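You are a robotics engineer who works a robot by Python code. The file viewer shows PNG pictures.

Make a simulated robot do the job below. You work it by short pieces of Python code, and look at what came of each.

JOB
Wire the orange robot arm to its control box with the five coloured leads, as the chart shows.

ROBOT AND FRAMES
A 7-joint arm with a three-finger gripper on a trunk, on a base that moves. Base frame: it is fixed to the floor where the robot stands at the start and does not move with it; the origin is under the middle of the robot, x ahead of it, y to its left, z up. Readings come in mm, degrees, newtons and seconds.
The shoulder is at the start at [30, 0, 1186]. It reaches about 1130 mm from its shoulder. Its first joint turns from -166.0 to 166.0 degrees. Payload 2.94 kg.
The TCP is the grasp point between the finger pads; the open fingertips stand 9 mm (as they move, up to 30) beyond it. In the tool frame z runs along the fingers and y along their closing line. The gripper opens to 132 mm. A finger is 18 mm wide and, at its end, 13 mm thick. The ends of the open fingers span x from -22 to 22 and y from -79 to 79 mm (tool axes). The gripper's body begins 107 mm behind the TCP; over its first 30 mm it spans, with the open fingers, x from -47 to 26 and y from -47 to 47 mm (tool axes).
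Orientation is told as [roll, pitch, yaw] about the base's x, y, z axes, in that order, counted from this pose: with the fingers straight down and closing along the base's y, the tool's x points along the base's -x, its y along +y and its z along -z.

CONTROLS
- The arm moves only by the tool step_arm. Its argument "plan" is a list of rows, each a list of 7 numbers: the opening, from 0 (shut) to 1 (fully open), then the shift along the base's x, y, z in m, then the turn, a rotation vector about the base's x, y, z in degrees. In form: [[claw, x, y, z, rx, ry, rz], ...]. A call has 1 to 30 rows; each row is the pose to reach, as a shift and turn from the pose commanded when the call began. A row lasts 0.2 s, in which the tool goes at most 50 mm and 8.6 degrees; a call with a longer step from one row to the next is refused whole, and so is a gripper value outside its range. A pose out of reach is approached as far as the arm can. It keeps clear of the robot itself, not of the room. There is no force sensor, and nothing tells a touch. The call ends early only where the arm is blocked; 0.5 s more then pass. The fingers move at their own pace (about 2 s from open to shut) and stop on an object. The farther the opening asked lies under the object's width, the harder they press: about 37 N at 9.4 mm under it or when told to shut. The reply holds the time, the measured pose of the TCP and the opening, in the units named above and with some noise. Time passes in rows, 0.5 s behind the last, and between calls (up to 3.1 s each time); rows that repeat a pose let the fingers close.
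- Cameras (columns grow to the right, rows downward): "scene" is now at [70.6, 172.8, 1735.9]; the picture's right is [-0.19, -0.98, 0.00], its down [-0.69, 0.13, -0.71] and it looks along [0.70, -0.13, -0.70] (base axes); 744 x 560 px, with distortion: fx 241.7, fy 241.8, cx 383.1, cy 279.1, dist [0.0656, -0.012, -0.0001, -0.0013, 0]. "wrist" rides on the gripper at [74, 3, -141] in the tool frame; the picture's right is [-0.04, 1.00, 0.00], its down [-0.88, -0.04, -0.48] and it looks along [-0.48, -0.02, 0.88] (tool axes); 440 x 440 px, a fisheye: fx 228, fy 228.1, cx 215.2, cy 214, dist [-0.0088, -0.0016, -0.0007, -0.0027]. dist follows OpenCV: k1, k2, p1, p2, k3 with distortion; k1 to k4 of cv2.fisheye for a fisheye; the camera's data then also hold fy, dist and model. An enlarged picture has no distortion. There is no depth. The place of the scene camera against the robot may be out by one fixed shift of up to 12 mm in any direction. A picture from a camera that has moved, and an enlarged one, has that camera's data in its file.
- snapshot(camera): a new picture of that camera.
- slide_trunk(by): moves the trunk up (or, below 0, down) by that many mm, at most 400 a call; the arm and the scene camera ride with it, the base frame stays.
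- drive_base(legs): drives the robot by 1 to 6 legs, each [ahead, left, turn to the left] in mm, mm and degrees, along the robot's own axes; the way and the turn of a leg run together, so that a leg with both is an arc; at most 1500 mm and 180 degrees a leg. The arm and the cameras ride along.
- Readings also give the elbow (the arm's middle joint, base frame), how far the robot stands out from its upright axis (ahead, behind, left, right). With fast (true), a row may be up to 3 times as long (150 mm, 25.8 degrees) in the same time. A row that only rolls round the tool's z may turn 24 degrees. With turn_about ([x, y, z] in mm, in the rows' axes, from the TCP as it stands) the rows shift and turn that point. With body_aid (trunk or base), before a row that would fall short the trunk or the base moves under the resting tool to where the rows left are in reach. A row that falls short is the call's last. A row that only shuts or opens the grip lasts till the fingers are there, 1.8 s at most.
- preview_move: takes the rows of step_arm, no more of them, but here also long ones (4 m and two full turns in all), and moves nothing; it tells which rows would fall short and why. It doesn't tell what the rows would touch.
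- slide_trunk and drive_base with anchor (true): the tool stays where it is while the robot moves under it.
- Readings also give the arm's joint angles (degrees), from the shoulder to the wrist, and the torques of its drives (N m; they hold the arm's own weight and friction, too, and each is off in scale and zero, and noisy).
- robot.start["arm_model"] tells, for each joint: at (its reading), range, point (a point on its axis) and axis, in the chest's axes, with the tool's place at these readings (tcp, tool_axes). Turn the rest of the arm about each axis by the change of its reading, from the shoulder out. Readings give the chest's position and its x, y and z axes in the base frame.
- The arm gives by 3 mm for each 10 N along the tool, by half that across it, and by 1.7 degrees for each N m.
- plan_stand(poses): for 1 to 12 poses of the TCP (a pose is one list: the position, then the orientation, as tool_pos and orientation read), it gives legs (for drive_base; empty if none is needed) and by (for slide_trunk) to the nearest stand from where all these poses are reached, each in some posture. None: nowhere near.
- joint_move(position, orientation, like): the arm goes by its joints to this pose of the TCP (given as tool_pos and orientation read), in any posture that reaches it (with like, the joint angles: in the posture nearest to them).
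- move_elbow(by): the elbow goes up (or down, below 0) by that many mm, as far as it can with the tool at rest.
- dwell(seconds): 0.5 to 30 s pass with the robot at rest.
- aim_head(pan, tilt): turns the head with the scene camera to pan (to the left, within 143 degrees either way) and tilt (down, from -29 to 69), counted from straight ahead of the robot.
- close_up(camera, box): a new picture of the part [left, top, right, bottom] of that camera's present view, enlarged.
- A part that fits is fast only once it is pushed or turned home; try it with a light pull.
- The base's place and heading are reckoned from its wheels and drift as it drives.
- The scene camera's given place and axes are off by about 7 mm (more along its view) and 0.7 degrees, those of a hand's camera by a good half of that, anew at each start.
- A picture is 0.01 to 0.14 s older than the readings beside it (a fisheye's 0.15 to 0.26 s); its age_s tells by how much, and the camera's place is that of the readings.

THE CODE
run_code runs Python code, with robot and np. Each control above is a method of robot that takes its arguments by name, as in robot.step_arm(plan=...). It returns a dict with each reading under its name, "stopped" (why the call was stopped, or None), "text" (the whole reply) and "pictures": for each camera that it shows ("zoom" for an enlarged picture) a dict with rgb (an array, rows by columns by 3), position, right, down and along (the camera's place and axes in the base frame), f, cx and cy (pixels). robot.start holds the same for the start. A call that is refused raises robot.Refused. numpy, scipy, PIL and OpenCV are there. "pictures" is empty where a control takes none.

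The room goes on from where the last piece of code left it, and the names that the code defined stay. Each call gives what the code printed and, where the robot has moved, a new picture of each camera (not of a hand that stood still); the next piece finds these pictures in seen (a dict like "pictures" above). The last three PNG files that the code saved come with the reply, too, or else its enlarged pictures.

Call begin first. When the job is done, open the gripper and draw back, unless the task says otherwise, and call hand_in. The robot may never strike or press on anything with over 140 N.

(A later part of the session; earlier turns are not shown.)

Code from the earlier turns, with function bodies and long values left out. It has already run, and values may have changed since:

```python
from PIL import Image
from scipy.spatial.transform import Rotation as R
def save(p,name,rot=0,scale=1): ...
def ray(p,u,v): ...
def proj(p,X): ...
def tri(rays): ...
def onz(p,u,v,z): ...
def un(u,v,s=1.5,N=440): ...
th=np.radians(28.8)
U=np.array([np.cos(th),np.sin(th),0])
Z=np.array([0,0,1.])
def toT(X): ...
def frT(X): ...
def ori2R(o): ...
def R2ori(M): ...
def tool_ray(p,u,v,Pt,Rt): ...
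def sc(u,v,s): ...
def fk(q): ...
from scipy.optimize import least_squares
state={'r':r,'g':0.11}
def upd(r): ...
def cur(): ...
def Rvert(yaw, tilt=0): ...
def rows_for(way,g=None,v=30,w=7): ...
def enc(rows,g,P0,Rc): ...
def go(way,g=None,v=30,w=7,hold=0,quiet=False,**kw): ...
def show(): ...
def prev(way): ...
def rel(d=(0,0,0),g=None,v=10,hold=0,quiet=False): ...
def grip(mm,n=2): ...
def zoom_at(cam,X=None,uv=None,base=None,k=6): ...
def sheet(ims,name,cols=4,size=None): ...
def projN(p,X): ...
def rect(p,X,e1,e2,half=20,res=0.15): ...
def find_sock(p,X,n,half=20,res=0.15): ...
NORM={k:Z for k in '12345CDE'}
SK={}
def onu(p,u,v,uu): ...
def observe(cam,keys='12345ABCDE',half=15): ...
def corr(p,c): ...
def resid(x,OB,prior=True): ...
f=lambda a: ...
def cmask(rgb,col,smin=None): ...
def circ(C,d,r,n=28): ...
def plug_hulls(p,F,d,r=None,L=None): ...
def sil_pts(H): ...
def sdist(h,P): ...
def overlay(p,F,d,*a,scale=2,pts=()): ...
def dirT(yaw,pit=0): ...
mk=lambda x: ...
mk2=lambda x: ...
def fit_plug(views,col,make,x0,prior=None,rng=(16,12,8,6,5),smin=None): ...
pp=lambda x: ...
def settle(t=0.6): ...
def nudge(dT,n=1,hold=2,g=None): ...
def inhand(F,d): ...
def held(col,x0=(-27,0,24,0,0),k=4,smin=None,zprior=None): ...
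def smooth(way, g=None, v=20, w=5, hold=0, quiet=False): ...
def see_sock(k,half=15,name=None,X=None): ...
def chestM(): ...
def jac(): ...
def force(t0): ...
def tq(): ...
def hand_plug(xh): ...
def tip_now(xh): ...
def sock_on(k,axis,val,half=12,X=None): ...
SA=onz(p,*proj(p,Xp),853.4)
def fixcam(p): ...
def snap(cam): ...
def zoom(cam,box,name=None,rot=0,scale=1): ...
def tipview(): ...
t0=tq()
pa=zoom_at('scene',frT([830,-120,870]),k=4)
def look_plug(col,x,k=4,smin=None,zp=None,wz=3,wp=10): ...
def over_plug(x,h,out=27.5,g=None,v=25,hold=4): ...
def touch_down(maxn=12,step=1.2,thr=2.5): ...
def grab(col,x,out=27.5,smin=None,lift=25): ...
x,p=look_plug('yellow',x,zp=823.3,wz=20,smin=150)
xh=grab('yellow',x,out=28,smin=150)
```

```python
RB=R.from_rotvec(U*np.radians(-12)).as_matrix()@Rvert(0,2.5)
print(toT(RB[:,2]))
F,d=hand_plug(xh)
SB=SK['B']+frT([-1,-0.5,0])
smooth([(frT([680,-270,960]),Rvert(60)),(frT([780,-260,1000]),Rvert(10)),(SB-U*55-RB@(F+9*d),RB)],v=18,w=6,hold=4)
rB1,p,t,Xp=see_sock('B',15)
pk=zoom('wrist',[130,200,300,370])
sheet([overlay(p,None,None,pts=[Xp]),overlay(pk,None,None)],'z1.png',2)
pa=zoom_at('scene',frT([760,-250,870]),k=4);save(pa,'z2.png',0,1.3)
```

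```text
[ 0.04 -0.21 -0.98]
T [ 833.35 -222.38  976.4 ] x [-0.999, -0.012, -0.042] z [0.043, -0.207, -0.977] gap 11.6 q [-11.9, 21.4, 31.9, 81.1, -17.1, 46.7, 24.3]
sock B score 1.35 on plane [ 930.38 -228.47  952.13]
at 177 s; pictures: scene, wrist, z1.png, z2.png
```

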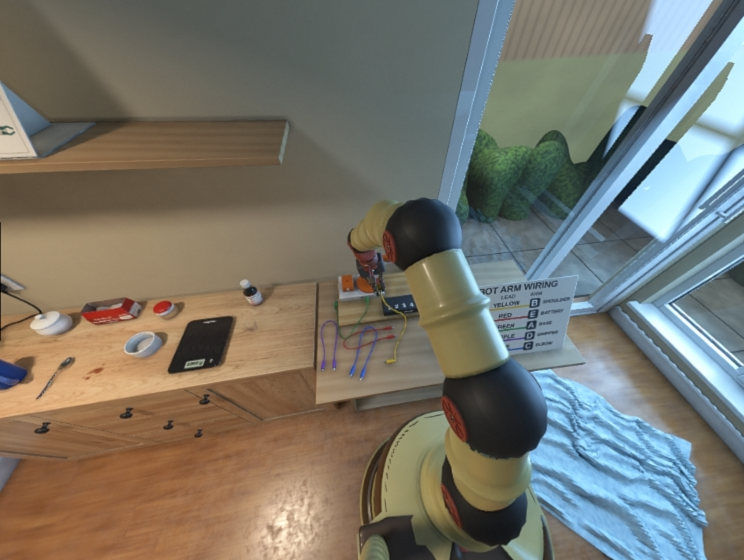

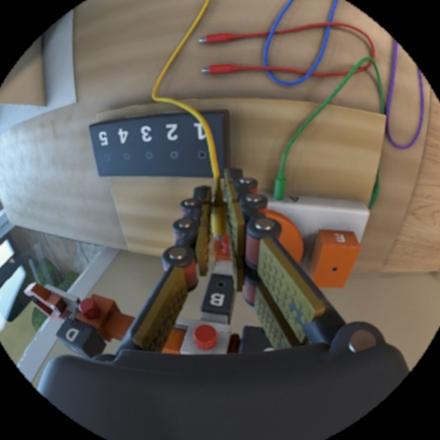

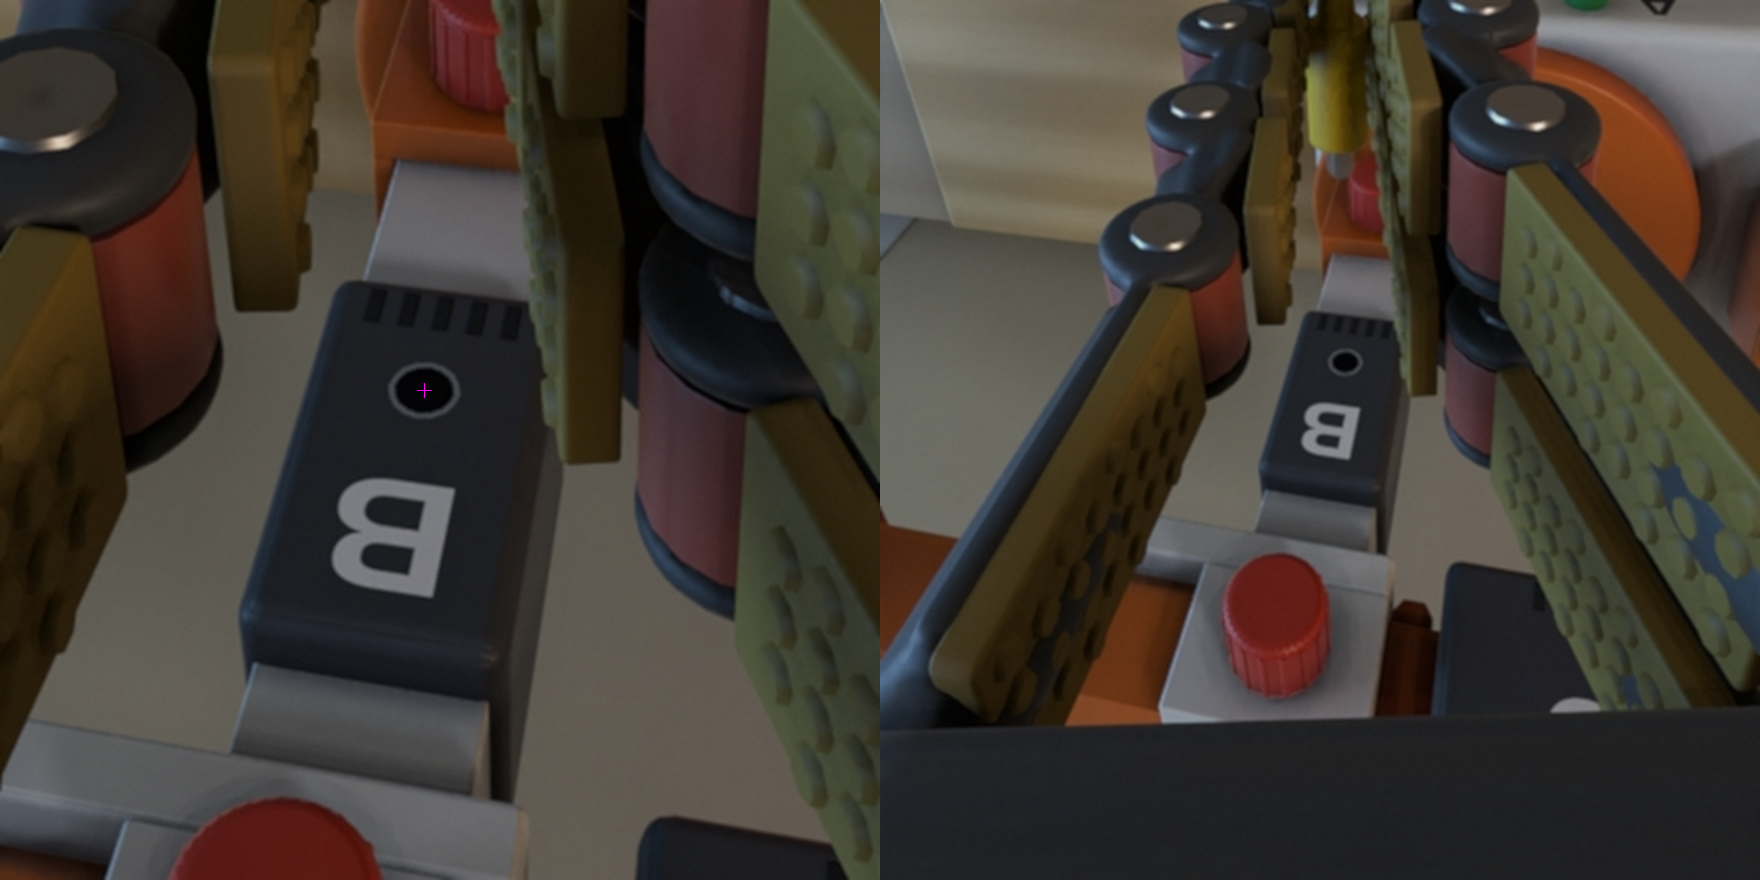

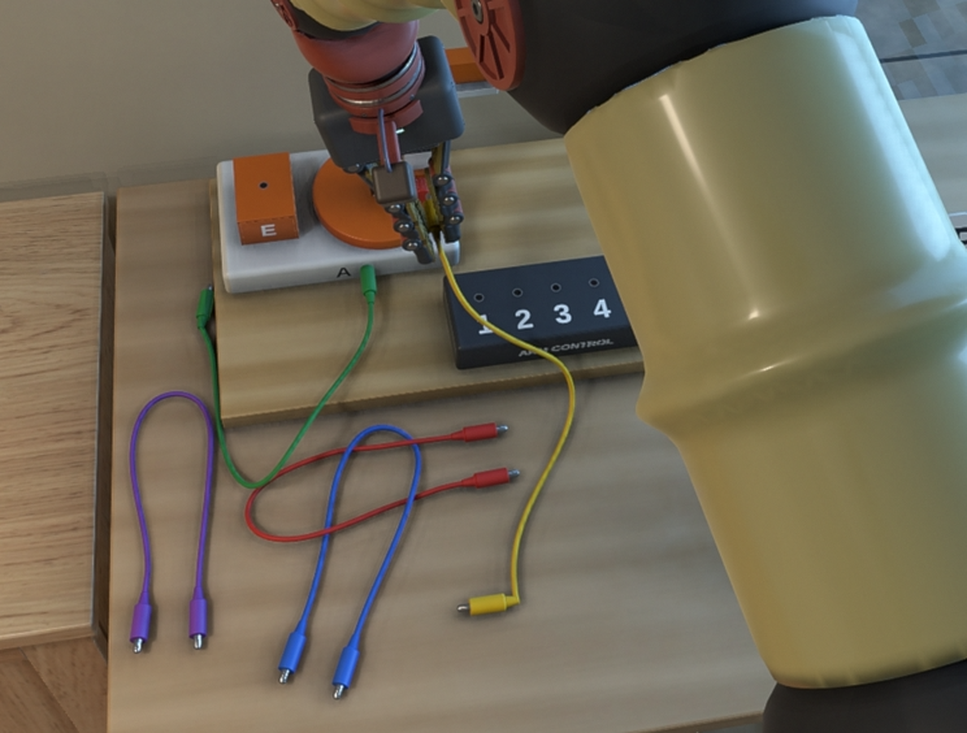

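```python
print('knob cap',toT(onz(pk,*sc(396,600,2),1017.3)))
def align(k,xh,S,stand,zs,n=3,half=12,minscore=0.2):
    nrm=NORM[k]
    S2,s_,p,ra=sock_on(k,Z,zs,X=S,half=half)
    if s_<minscore: 
        overlay(p,None,None,pts=[S2]).save('z1.png');raise Exception('socket not seen %.2f'%s_)
    e=toT(S2+nrm*stand-tip_now(xh));print('sock',toT(S2),round(s_,2),'tip',toT(tip_now(xh)),'move',e)
    nudge(e,n=max(1,int(np.linalg.norm(e)/8)+1),hold=4)
    return S2
xh=np.array([-29.1,-0.25,24.7,-0.8,0])
SB=align('B',xh,SB,22,953.8)
SB=align('B',xh,SB,6,953.8)
S3,s_,p,ra=sock_on('B',Z,953.8,X=SB);print(toT(S3),s_,toT(tip_now(xh)))
P,Rm=cur();F,d=hand_plug(xh)
pk=zoom('wrist',[130,200,300,370])
sheet([overlay(p,P+Rm@F,Rm@d,pts=[S3]),overlay(pk,None,None)],'z1.png',2)
```

```text
knob cap [ 915.88 -228.42 1017.3 ]
sock [ 928.48 -228.05  953.8 ] 1.31 tip [ 872.49 -227.4   953.93] move [34.   -0.65 -0.13]
sock [ 928.77 -227.07  953.8 ] 1.2 tip [ 906.84 -225.56  953.14] move [15.92 -1.51  0.66]
[ 928.89 -227.7   953.8 ] 1.10844087600708 [ 922.84 -228.65  953.84]
at 181 s; pictures: scene, wrist, z1.png
```

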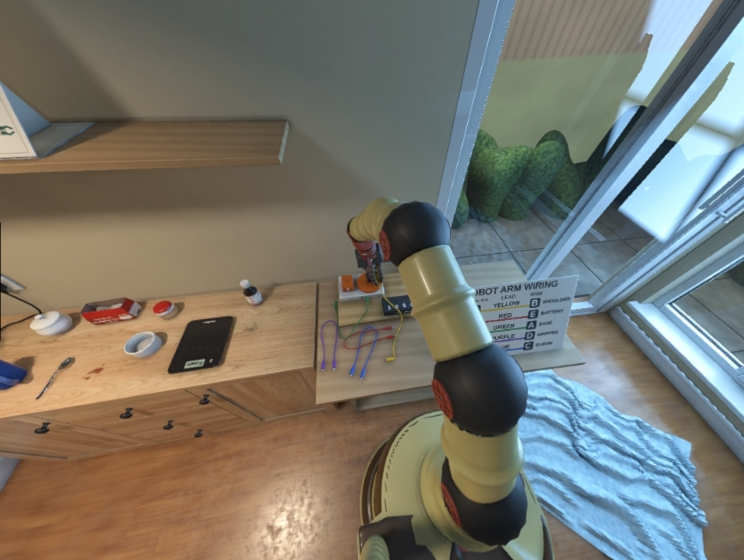

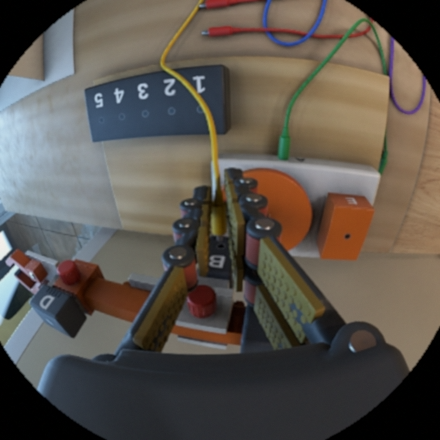

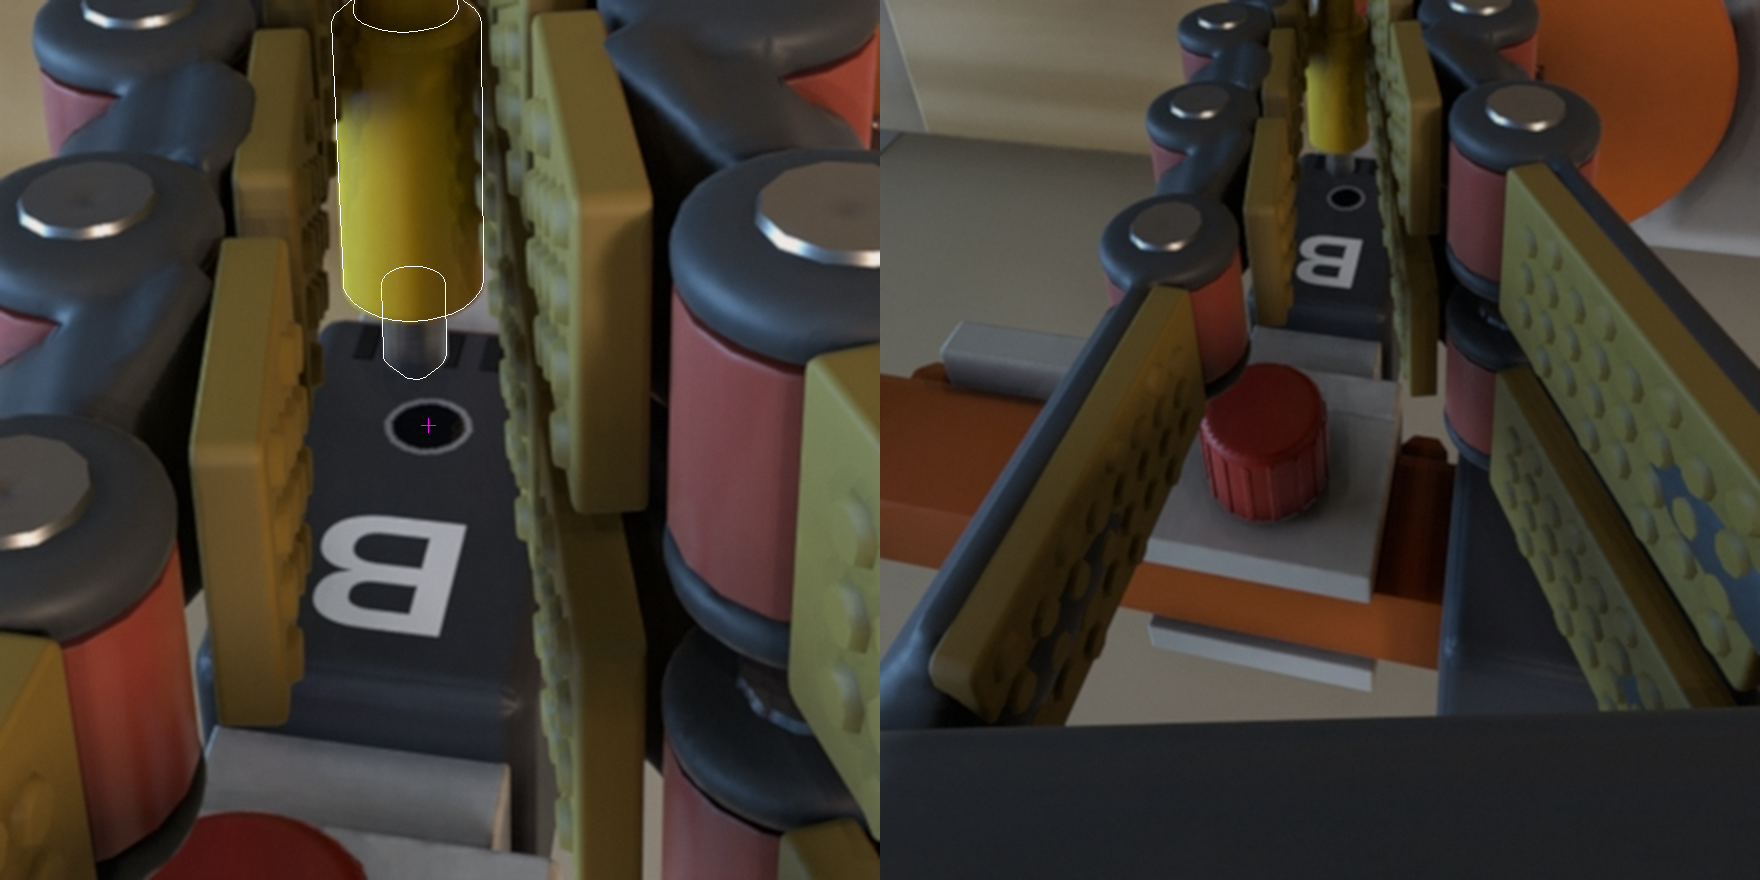

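```python
def push(k,steps,step=1.8,first=(0,0,0),fmax=13,t0=None,lat=0.0):
    nT=toT(NORM[k]);ims=[];fs=[]
    t0=tq() if t0 is None else t0
    for i in range(steps):
        d=-nT*step+(np.array(first) if i==0 else 0)
        if lat and fs:
            fl=fs[-1]-nT*(fs[-1]@nT);d=d+np.clip(fl*lat,-.6,.6)*(np.abs(fl)>2)
        r=nudge(d,hold=2);Fx=force(t0);fs.append(Fx);print(i,toT(r['tool_pos']),'F',Fx);ims.append(tipview()['rgb'][90:330,100:340])
        if Fx@nT>fmax:break
    sheet(ims,'z1.png',6);return t0
t0=push('B',5,first=(0,0.95,0),fmax=5)
```

```text
0 [ 885.3  -221.49  976.1 ] F [0.27 0.25 0.22]
1 [ 888.73 -223.15  976.1 ] F [ 0.19  0.09 -0.32]
2 [ 890.47 -223.08  976.7 ] F [ 0.33 -0.11 -0.5 ]
3 [ 891.89 -222.38  975.4 ] F [ 0.15 -0.36 -0.75]
4 [ 891.23 -222.13  975.7 ] F [-1.17 -1.1  -1.35]
at 185 s; pictures: scene, wrist, z1.png
```

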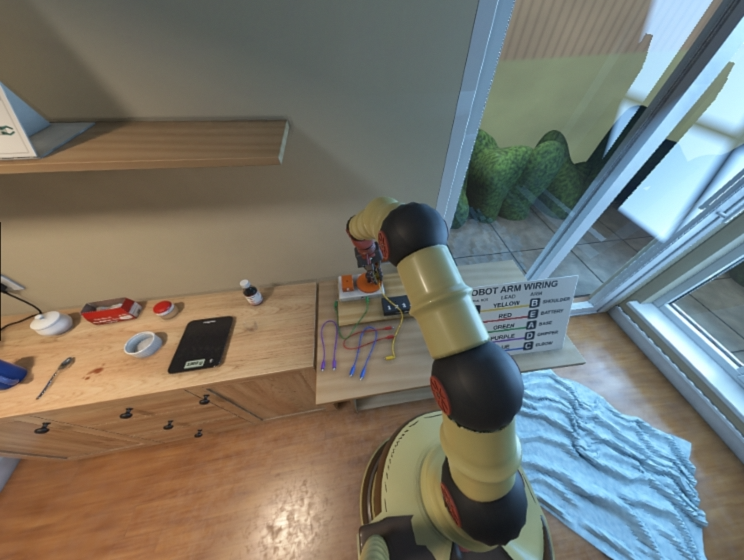

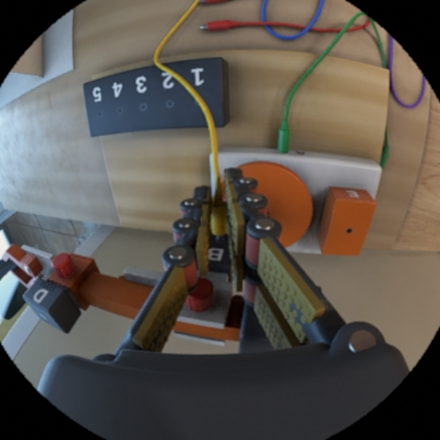

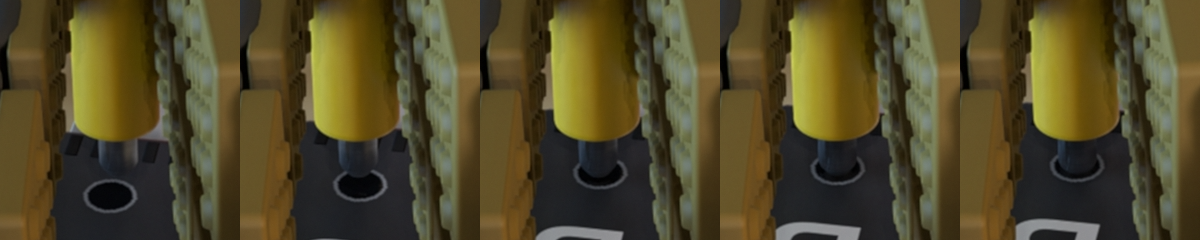

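```python
push('B',10,t0=t0,fmax=13)
```

```text
0 [ 892.22 -221.99  975.5 ] F [-2.79 -0.6  -0.86]
1 [ 894.12 -222.46  975.2 ] F [-4.31 -0.17 -1.02]
2 [ 895.9  -222.76  976.6 ] F [-5.92 -0.   -1.24]
3 [ 897.   -222.22  976.2 ] F [-7.72  0.54 -1.67]
4 [ 898.3  -223.17  976.9 ] F [-5.57 -0.61 -2.38]
5 [ 899.   -223.77  976.9 ] F [-6.78 -1.04 -2.41]
6 [ 899.13 -223.73  977.  ] F [-9.77 -1.31 -0.96]
7 [ 899.18 -223.65  977.  ] F [-15.    -0.65   1.58]
at 192 s; pictures: scene, wrist, z1.png
```

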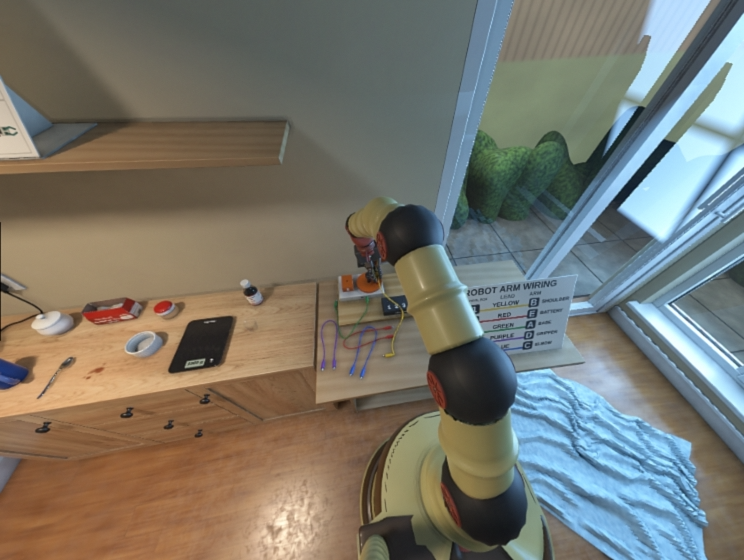

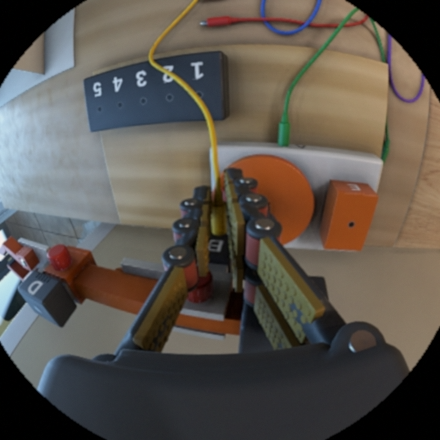

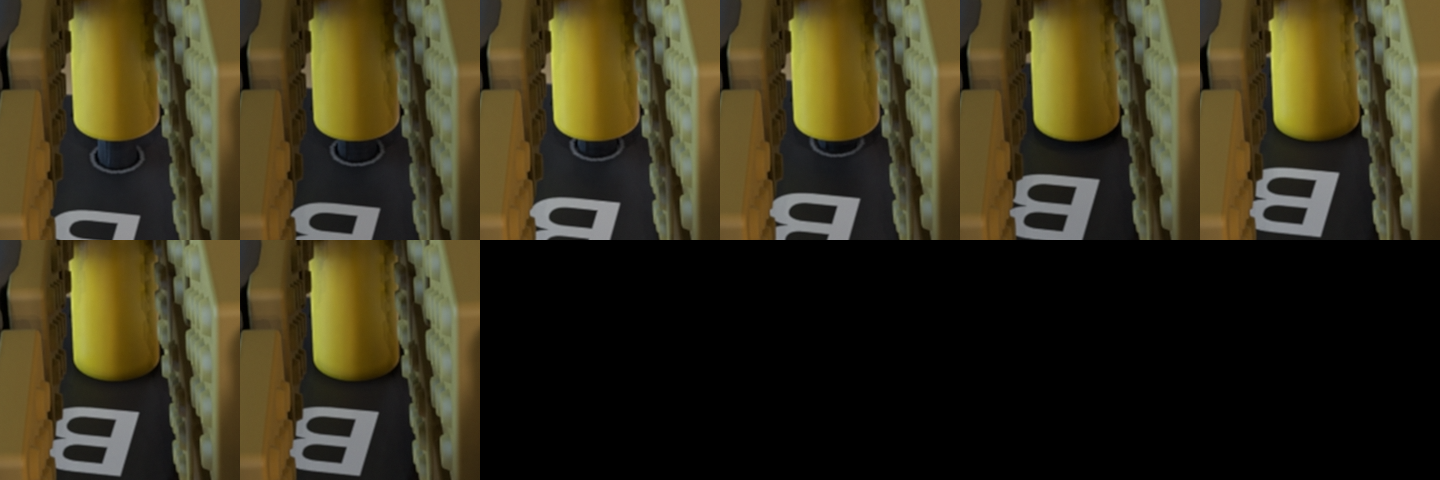

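```python
def pull_test(k,t0,step=1.5,thr=2.0,kst=1.8):
    nT=toT(NORM[k]);P0=toT(cur()[0])
    for i in range(12):
        r=nudge(nT*step,hold=1);Fx=force(t0)
        if -Fx@nT>thr:break
    print('pull',round(-Fx@nT,1),'N, moved',round((toT(cur()[0])-P0)@nT,1))
    for i in range(8):
        r=nudge(-nT*step,hold=1);Fx=force(t0)
        if Fx@nT>4:break
    r=nudge(nT*(Fx@nT-1)/kst,hold=1);print('left',force(t0),'moved',round((toT(cur()[0])-P0)@nT,1))
pull_test('B',t0)
grip(22,3)
nudge([-15,1,5],n=2,hold=0);nudge([-20,12,55],n=4,hold=0)
go([(frT([790,-240,1060]),Rvert(0,0))],g=60/132,hold=4)
pa=zoom_at('wrist',SB,k=3);save(pa,'z1.png',2,1.6)
pa=zoom_at('scene',frT([760,-220,870]),k=4);save(pa,'z2.png',0,1.3)
```

```text
pull 6.5 N, moved 0.5
left [-1.83  0.54 -1.18] moved -0.9
T [ 791.45 -238.6  1059.6 ] x [-1.0, -0.002, 0.0] z [0.0, -0.003, -1.0] gap 59.7 q [-5.5, 10.8, 29.6, 88.0, -0.2, 51.4, 6.3]
at 203 s; pictures: scene, wrist, z1.png, z2.png
```

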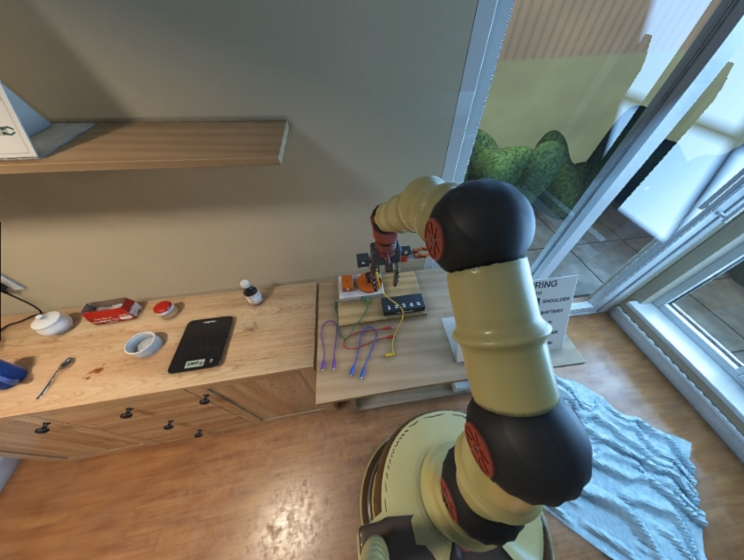

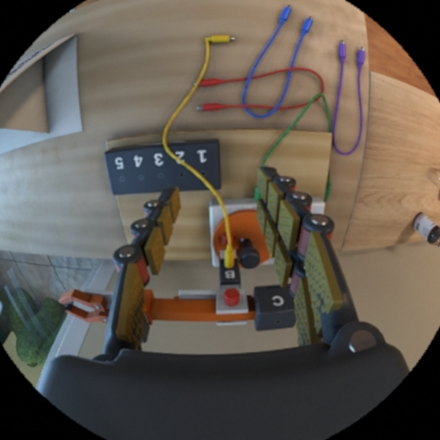

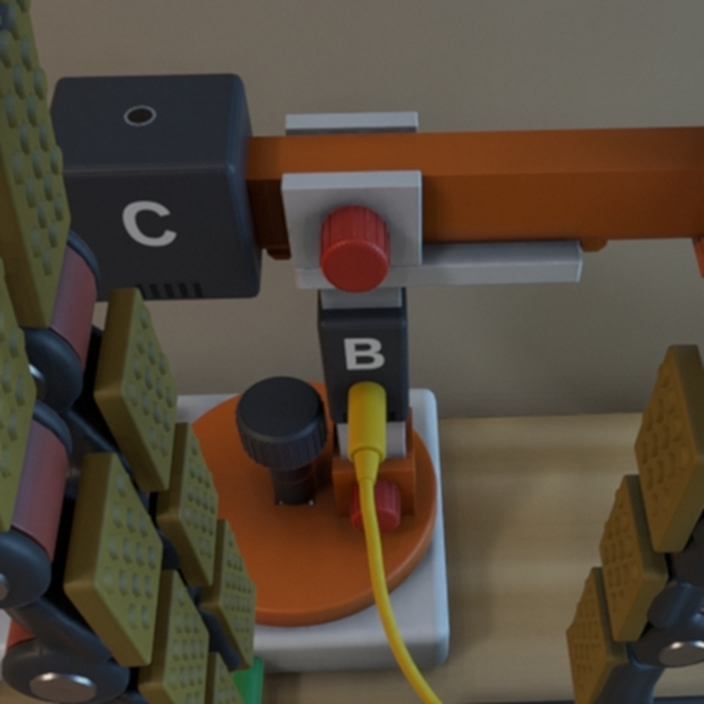

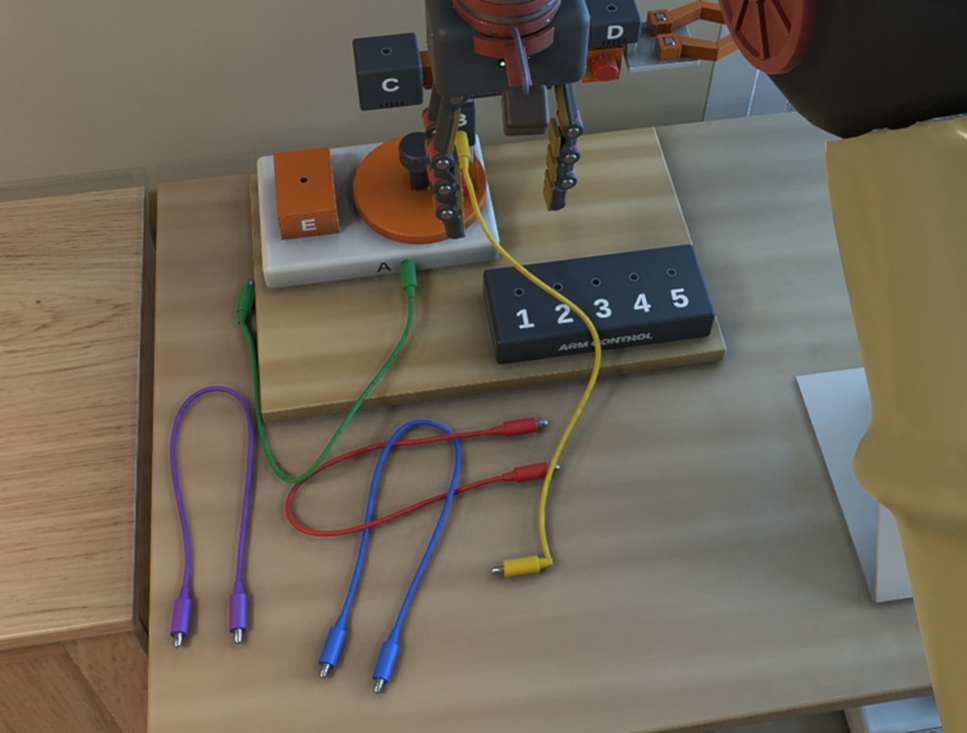

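```python
def Rhor(yaw,down=0): return Rvert(yaw+180,-(90-down))
print(toT(Rhor(0).T))
def ik(PT,Rm,stand,zc,q0):
    hd=th+np.radians(stand[2] if len(stand)>2 else 1);M=R.from_euler('z',hd).as_matrix();c=frT([stand[0],stand[1],zc])
    Pt_=M.T@(frT(PT)-c);Rt_=M.T@Rm
    def res(q):
        p,Rq,_=fk(q);return np.r_[(p-Pt_)/5,np.degrees(R.from_matrix(Rq@Rt_.T).as_rotvec()),(q[2]-0.3*q[3])*0.05]
    s=least_squares(res,q0);return s.x.round(0),round(np.linalg.norm(s.fun[:6]),1)
for stand in [(60,0),(80,120),(120,250)]:
  for zc in (950,1100):
    print(stand,zc)
    for n,PT,yw in [('1',(802,-259,900),0),('5',(802,-387,900),0),('E',(924,-95,930),0),('C',(924,-173,1070),0),('D',(924,-349,1090),0)]:
        print('  ',n,*ik(PT,Rhor(yw),stand,zc,[30,20,25,90,-40,-50,170]))
```

```text
[[ 0.  0.  1.]
 [ 0. -1.  0.]
 [ 1.  0. -0.]]
(60, 0) 950
   1 [ 31.  24.  30. 100. -33. -67. 194.] 0.0
   5 [ 42.  32.  26.  88. -46. -65. 203.] 0.0
   E [ 10.  27.  27.  91. -11. -56. 186.] 0.0
   C [ 18.  18.  26.  86. -26. -42. 199.] 0.0
   D [ 32.  27.  22.  73. -50. -43. 221.] 0.0
(60, 0) 1100
   1 [ 31.  44.  28.  94. -31. -78. 187.] 0.0
   5 [ 42.  50.  25.  83. -43. -73. 195.] 0.0
   E [ 10.  45.  26.  87. -10. -68. 184.] 0.0
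   C [ 18.  31.  26.  88. -20. -56. 192.] 0.0
   D [ 32.  37.  23.  76. -41. -53. 207.] 0.0
(80, 120) 950
   1 [ 43.  30.  27.  91. -46. -67. 202.] 0.0
   5 [ 51.  40.  23.  76. -57. -65. 213.] 0.0
   E [ 22.  29.  27.  89. -26. -57. 195.] 0.0
   C [ 29.  21.  24.  82. -41. -45. 212.] 0.0
   D [ 41.  35.  19.  62. -63. -47. 233.] 0.0
(80, 120) 1100
   1 [ 43.  48.  26.  86. -43. -75. 193.] 0.0
   5 [ 51.  57.  21.  71. -54. -70. 205.] 0.0
   E [ 22.  46.  25.  85. -23. -68. 189.] 0.0
   C [ 29.  34.  25.  83. -34. -57. 200.] 0.0
   D [ 41.  45.  19.  65. -53. -54. 218.] 0.0
(120, 250) 950
   1 [ 54.  38.  24.  80. -59. -68. 212.] 0.0
   5 [ 60.  52.  18.  60. -69. -66. 226.] 0.0
   E [ 35.  32.  25.  85. -41. -59. 204.] 0.0
   C [ 41.  27.  22.  75. -56. -50. 223.] 0.0
   D [ 51.  47.  14.  46. -76. -52. 248.] 0.0
(120, 250) 1100
   1 [ 54.  54.  23.  75. -56. -73. 203.] 0.0
   5 [ 60.  67.  16.  54. -66. -69. 219.] 0.0
   E [ 35.  48.  24.  81. -37. -68. 196.] 0.0
   C [ 41.  38.  23.  77. -48. -59. 210.] 0.0
   D [ 51.  56.  15.  50. -67. -56. 232.] 0.0
at 203 s; pictures: none, as the robot has not moved
```

```python
go([(frT([650,-220,1060]),Rvert(20))],g=28/132,quiet=True)
upd(robot.drive_base(legs=[[-100,420,0]],anchor=True));show()
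upd(robot.slide_trunk(by=-230,anchor=True));show()
print(toT(list(state['r']['robot x, y, heading'][:2])+[0]),state['r']['robot x, y, heading'],state['r']['chest position'])
upd(robot.aim_head(pan=-35,tilt=42))
```

```text
T [ 647.3  -214.35 1059.9 ] x [-0.94, -0.34, 0.003] z [-0.005, 0.004, -1.0] gap 27.6 q [33.5, 19.6, 26.3, 78.3, 0.2, 56.0, -52.8]
T [ 648.76 -214.81 1060.9 ] x [-0.94, -0.34, 0.003] z [-0.005, 0.004, -1.0] gap 27.6 q [33.4, 15.2, 17.7, 64.9, 0.2, 82.4, -52.6]
[ 83.98 126.6    0.  ] [12.6, 151.4, 29.6] [16.9, 150.6, 966.3]
at 220 s; pictures: scene, wrist
```

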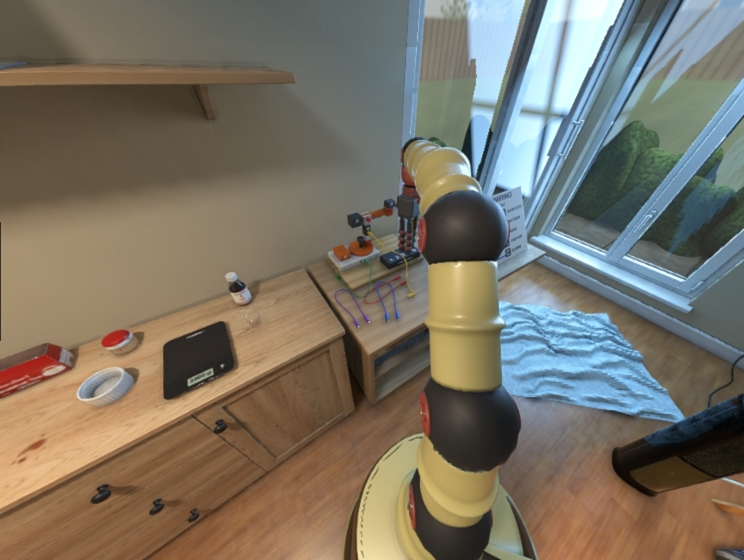

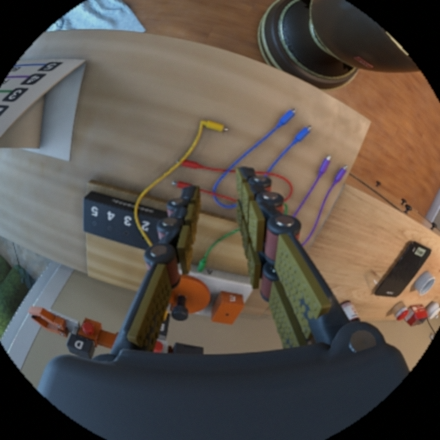

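```python
SK0={k:v.copy() for k,v in SK.items()}
def relocalize(keys,half=18):
    A=[];B=[];tiles=[]
    for k in keys:
        p=zoom_at('wrist',SK[k]);uv,s_,t=find_sock(p,SK[k],Z,half);X=onz(p,*uv,SK0[k][2]);tiles.append(t)
        print(k,round(s_,2),toT(X-SK0[k]))
        if s_>0.3:A.append(SK0[k][:2]);B.append(X[:2])
    A,B=np.array(A),np.array(B);a,b=A-A.mean(0),B-B.mean(0)
    an=np.arctan2(np.sum(a[:,0]*b[:,1]-a[:,1]*b[:,0]),np.sum(a*b));M=np.array([[np.cos(an),-np.sin(an)],[np.sin(an),np.cos(an)]])
    print('turn',np.degrees(an),'res',np.abs(a@M.T-b).max())
    for k in SK: SK[k]=np.r_[M@(SK0[k][:2]-A.mean(0))+B.mean(0),SK0[k][2]]
    return tiles
go([(frT([720,-240,1030]),Rvert(0,5))],g=1,hold=5)
tl=relocalize('1345E')
wb=snap('wrist');p=zoom_at('wrist',frT([620,-235,823]),k=3)
sheet([overlay(p,None,None)]+[Image.fromarray(np.concatenate(tl,0))],'z1.png',2)
```

```text
T [ 719.96 -235.58 1030.2 ] x [-0.996, 0.002, -0.087] z [0.087, 0.003, -0.996] gap 131.9 q [32.8, 23.8, 16.4, 57.4, 3.0, 78.0, -32.6]
1 0.86 [-1.05  3.    0.  ]
3 0.78 [-1.35  3.    0.  ]
4 0.84 [-1.65  3.    0.  ]
5 0.03 [ 4.65 -6.    0.  ]
E 0.66 [-0.15  2.4   0.  ]
turn -0.311668552548052 res 0.055848364806763584
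at 222 s; pictures: scene, wrist, z1.png
```

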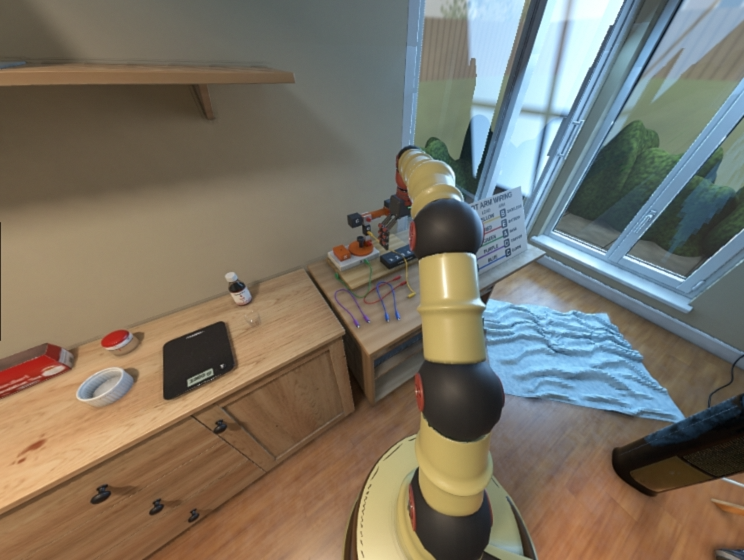

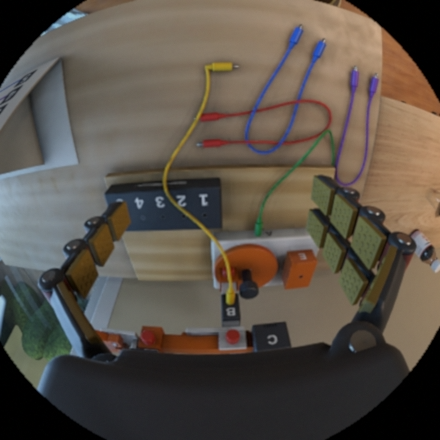

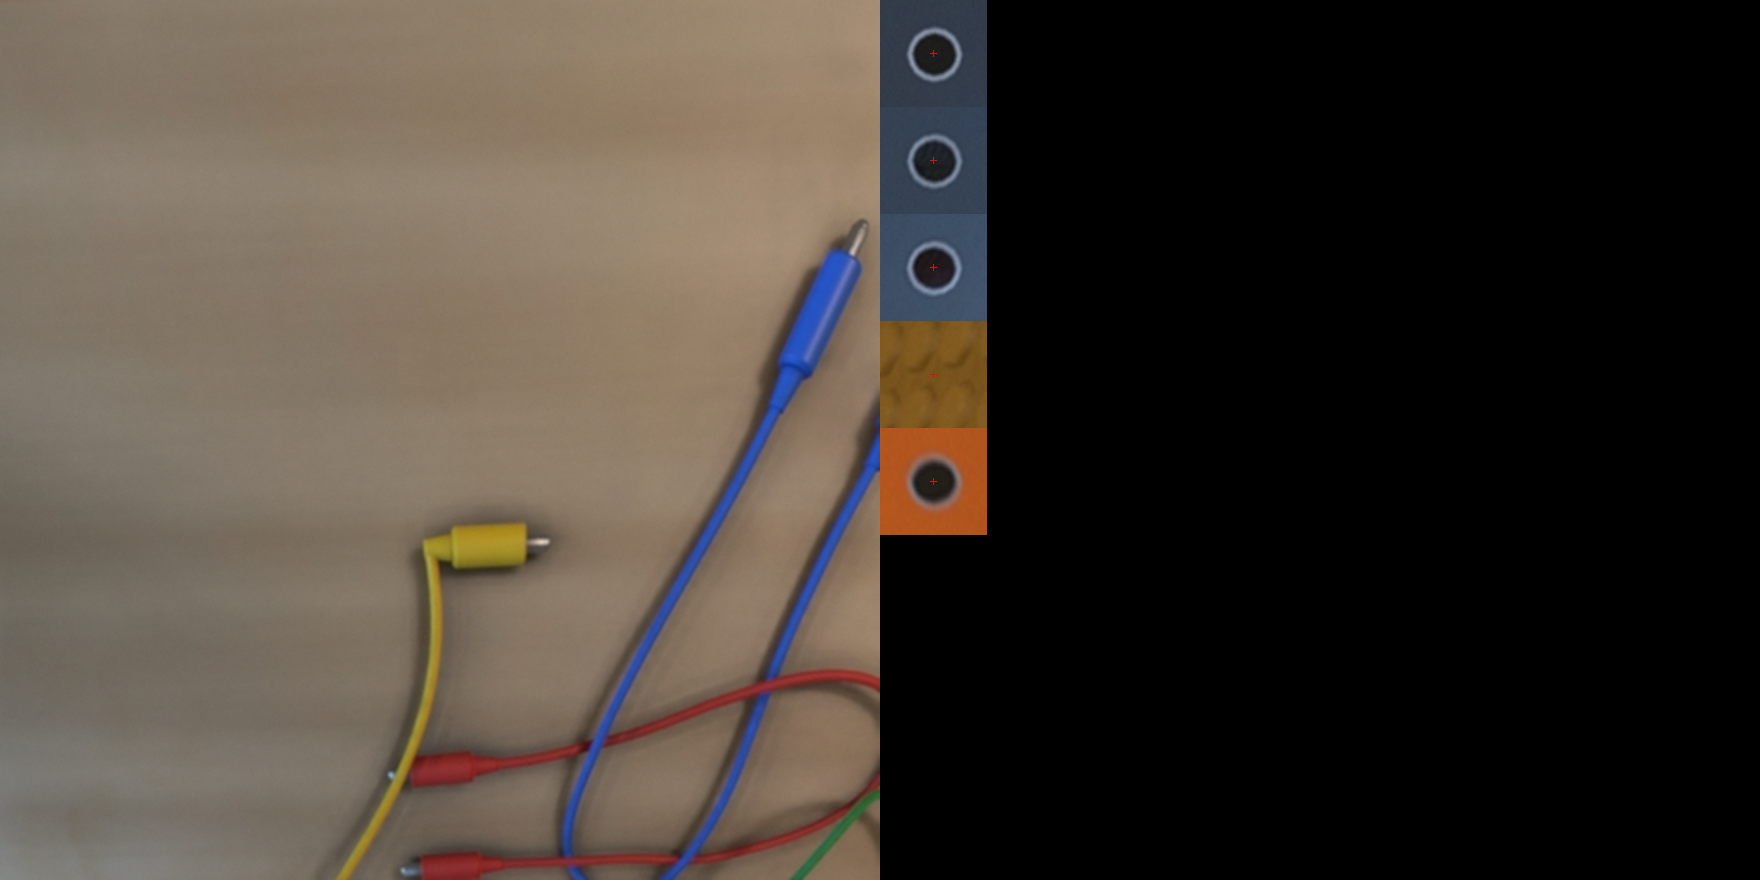

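```python
def guess(p,a,b,z=823.3,s=2):
    A=toT(onz(p,*sc(*a,s),z));B=toT(onz(p,*sc(*b,s),z))
    return np.array([A[0],A[1],z,np.degrees(np.arctan2(A[1]-B[1],A[0]-B[0])),0])
x=guess(p,(526,545),(452,547));print(x)
go([(frT([640,-235,960]),Rvert(60))],g=24/132,quiet=True)
over_plug(x,65,out=18)
x,p=look_plug('yellow',x,zp=823.5,wz=20,smin=150);overlay(p,*mk(x)).save('z1.png');show()
```

```text
[ 616.84 -207.14  823.3    88.59    0.  ]
plug [ 617.69 -210.67  823.52   89.65   -0.02] 0.45 [173]
T [ 616.66 -225.47  889.4 ] x [-0.023, -1.0, -0.005] z [-0.003, 0.005, -1.0] gap 23.5 q [35.9, 12.8, 28.7, 77.4, 0.2, 61.1, -124.0]
at 226 s; pictures: scene, wrist, z1.png
```

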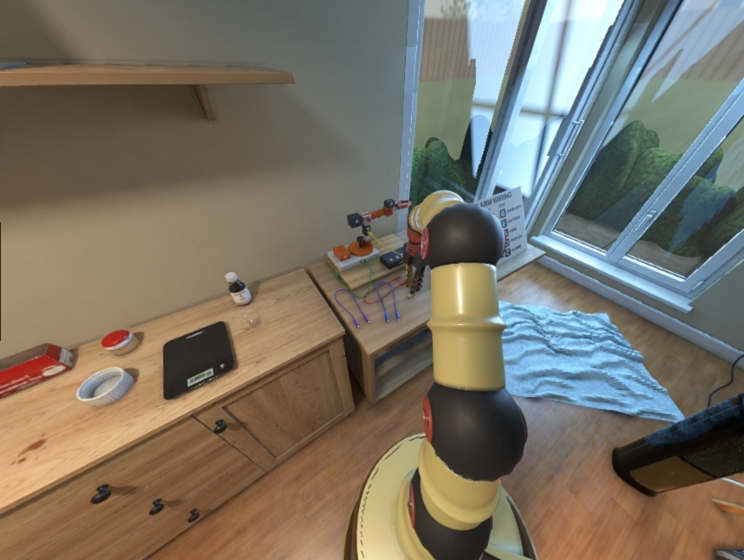

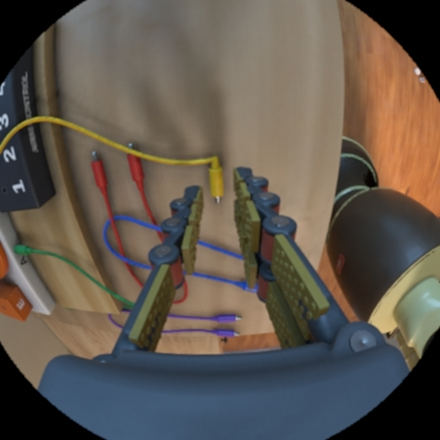

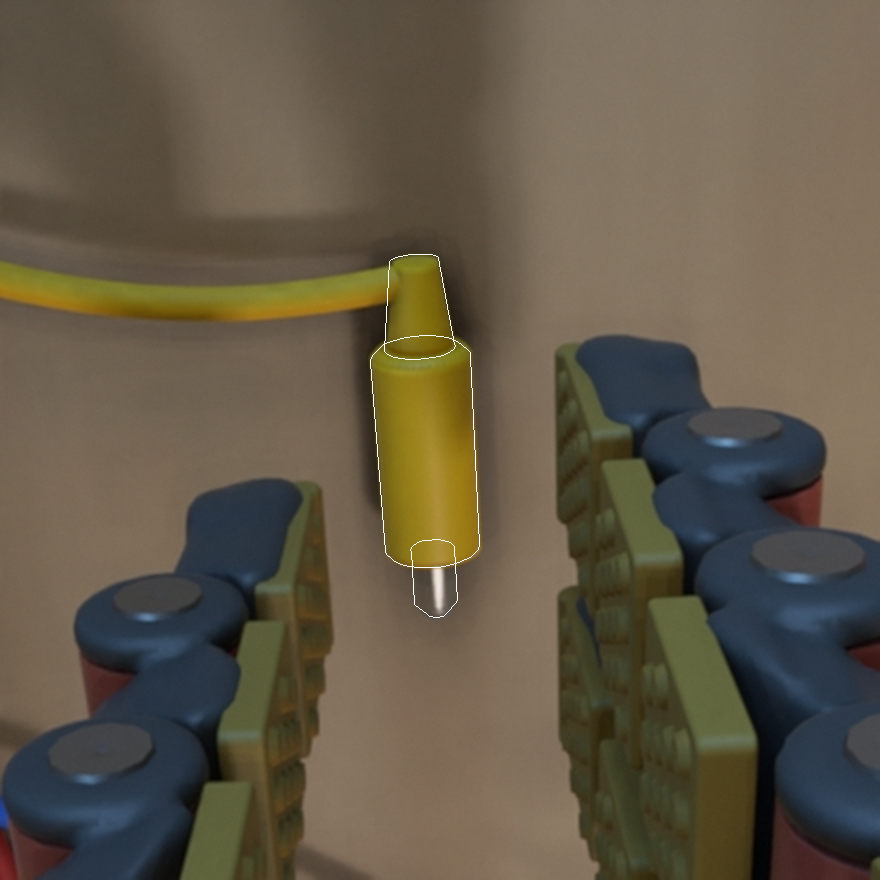

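```python
def land(col,x,out,smin=None):
    over_plug(x,32,out,v=12)
    x,p=look_plug(col,x,smin=smin)
    Fh,dh=inhand(*mk(x));P,Rm=cur();e=toT(Rm@np.array([Fh[0]+out+0.54*(Fh[2]-32),Fh[1]+.3,0]));print('corr',e)
    if np.linalg.norm(e)>6: raise Exception('far off')
    nudge([e[0],e[1],-1],hold=2)
    Fz=touch_down()
    if Fz>2.5: nudge([0,0,Fz*0.3],hold=1)
    return x
def close_lift(col,out,smin=None,lift=25):
    r=grip(0,4);print('gap',r['finger_gap'])
    r=nudge([0,0,lift],n=3,hold=4);print('gap',r['finger_gap'])
    xh,ph,mkh=held(col,x0=(-out,0,25,0,0),zprior=25,smin=smin)
    overlay(ph,*mkh(xh)).save('z1.png');return xh
x=land('yellow',x,17,150)
dT=toT(dirT(x[3]));nudge(-dT*9+[0,0,0.4],n=5,hold=3)
x,p=look_plug('yellow',x,smin=150);print(inhand(*mk(x)));overlay(p,*mk(x)).save('z1.png');show()
```

```text
plug [ 616.83 -211.69  825.06   89.84   -0.06] 0.82 [203]
corr [1.2  0.05 0.  ]
touch 4 [ 617.95 -227.89  849.2 ] 3.3
plug [ 617.9  -214.07  824.7    89.73   -0.12] 0.97 [205]
(array([-23.02,   0.89,  23.88]), array([-1.  , -0.  ,  0.01]))
T [ 618.66 -237.18  848.5 ] x [-0.003, -1.0, -0.003] z [0.002, 0.003, -1.0] gap 23.5 q [36.6, 15.2, 30.3, 77.2, 0.2, 57.2, -125.7]
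at 234 s; pictures: scene, wrist, z1.png
```

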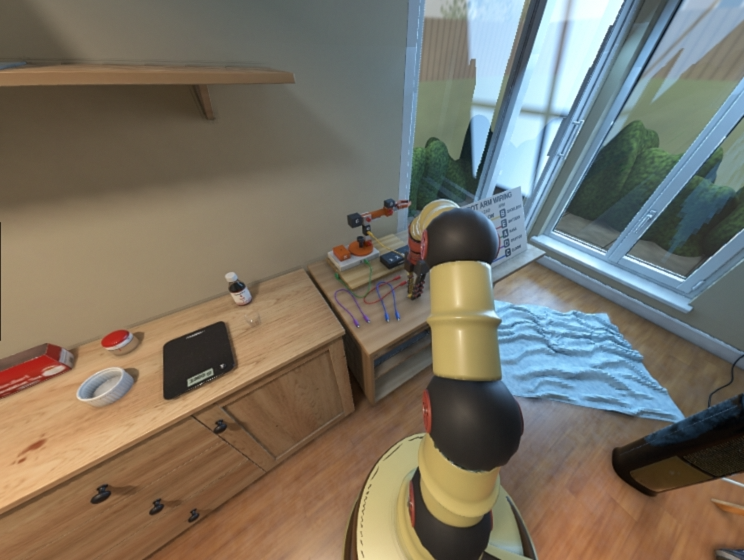

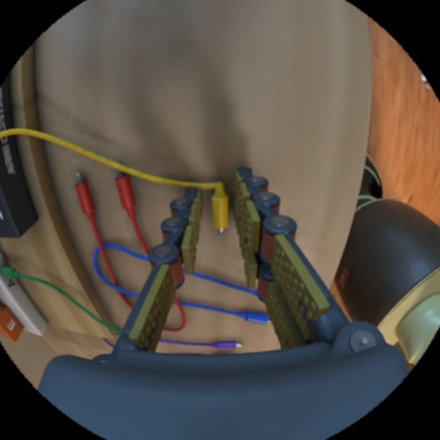

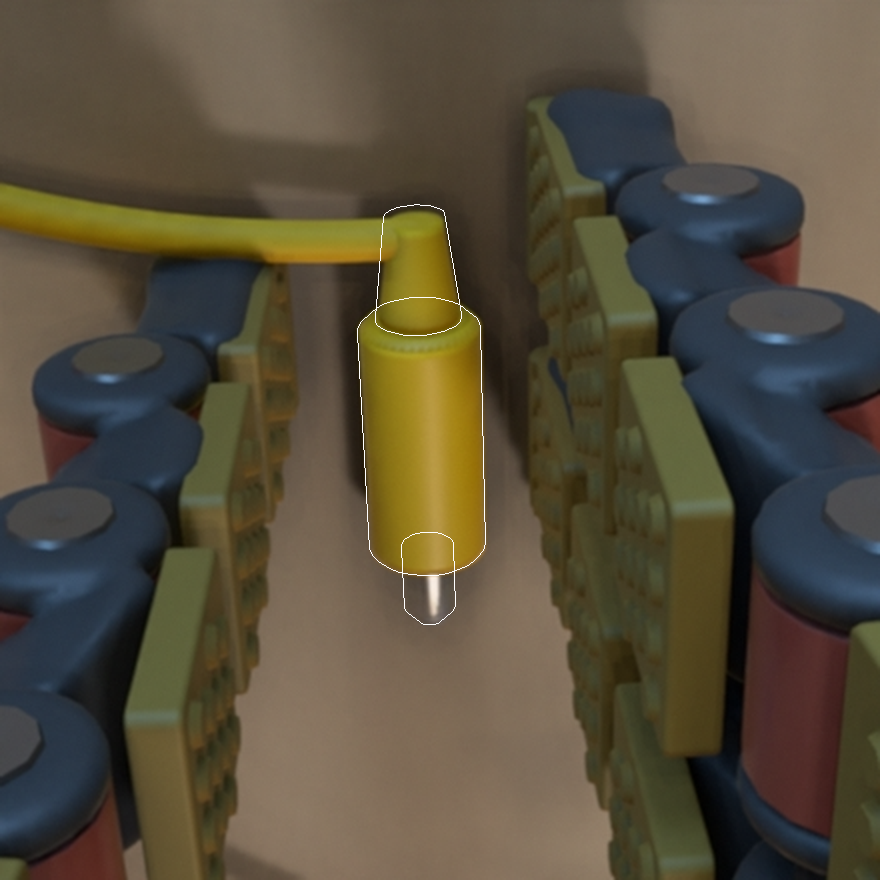

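```python
r=grip(5,3);print(r['finger_gap'])
nudge([0,0,4],hold=1)
P,Rm=cur();piv=P+Rm@np.array([12,0,0]);Rz=R.from_euler('z',38,degrees=True).as_matrix()
go([(piv+Rz@(P-piv)+frT([-6,0,0]),Rz@Rm)],v=10,w=6,hold=2)
Fz=touch_down()
nudge([0,0,Fz*0.3],hold=1)
grip(22,3)
P,Rm=cur();F=toT(P+Rm@np.array([-23,0,24.5]));x=np.array([*F,x[3]+38,0])
dT=toT(dirT(x[3]));nudge(-dT*4.5+[0,0,0.3],n=3,hold=3)
x,p=look_plug('yellow',x,smin=150);print(inhand(*mk(x)));overlay(p,*mk(x)).save('z1.png');show()
```

```text
12.5
T [ 605.76 -239.9   852.2 ] x [0.609, -0.793, -0.002] z [-0.004, -0.001, -1.0] gap 12.5 q [37.4, 13.8, 30.5, 78.7, -0.1, 56.9, -164.0]
touch 5 [ 605.33 -240.46  848.8 ] 5.9
plug [ 592.32 -220.48  824.02  124.67   -0.02] 0.33 [203]
(array([-24.79,  -2.97,  25.32]), array([-1.  , -0.05,  0.  ]))
T [ 605.23 -241.89  849.3 ] x [0.612, -0.791, -0.002] z [-0.004, -0.001, -1.0] gap 21.6 q [37.5, 14.5, 30.5, 78.2, 0.0, 56.8, -164.6]
at 244 s; pictures: scene, wrist, z1.png
```

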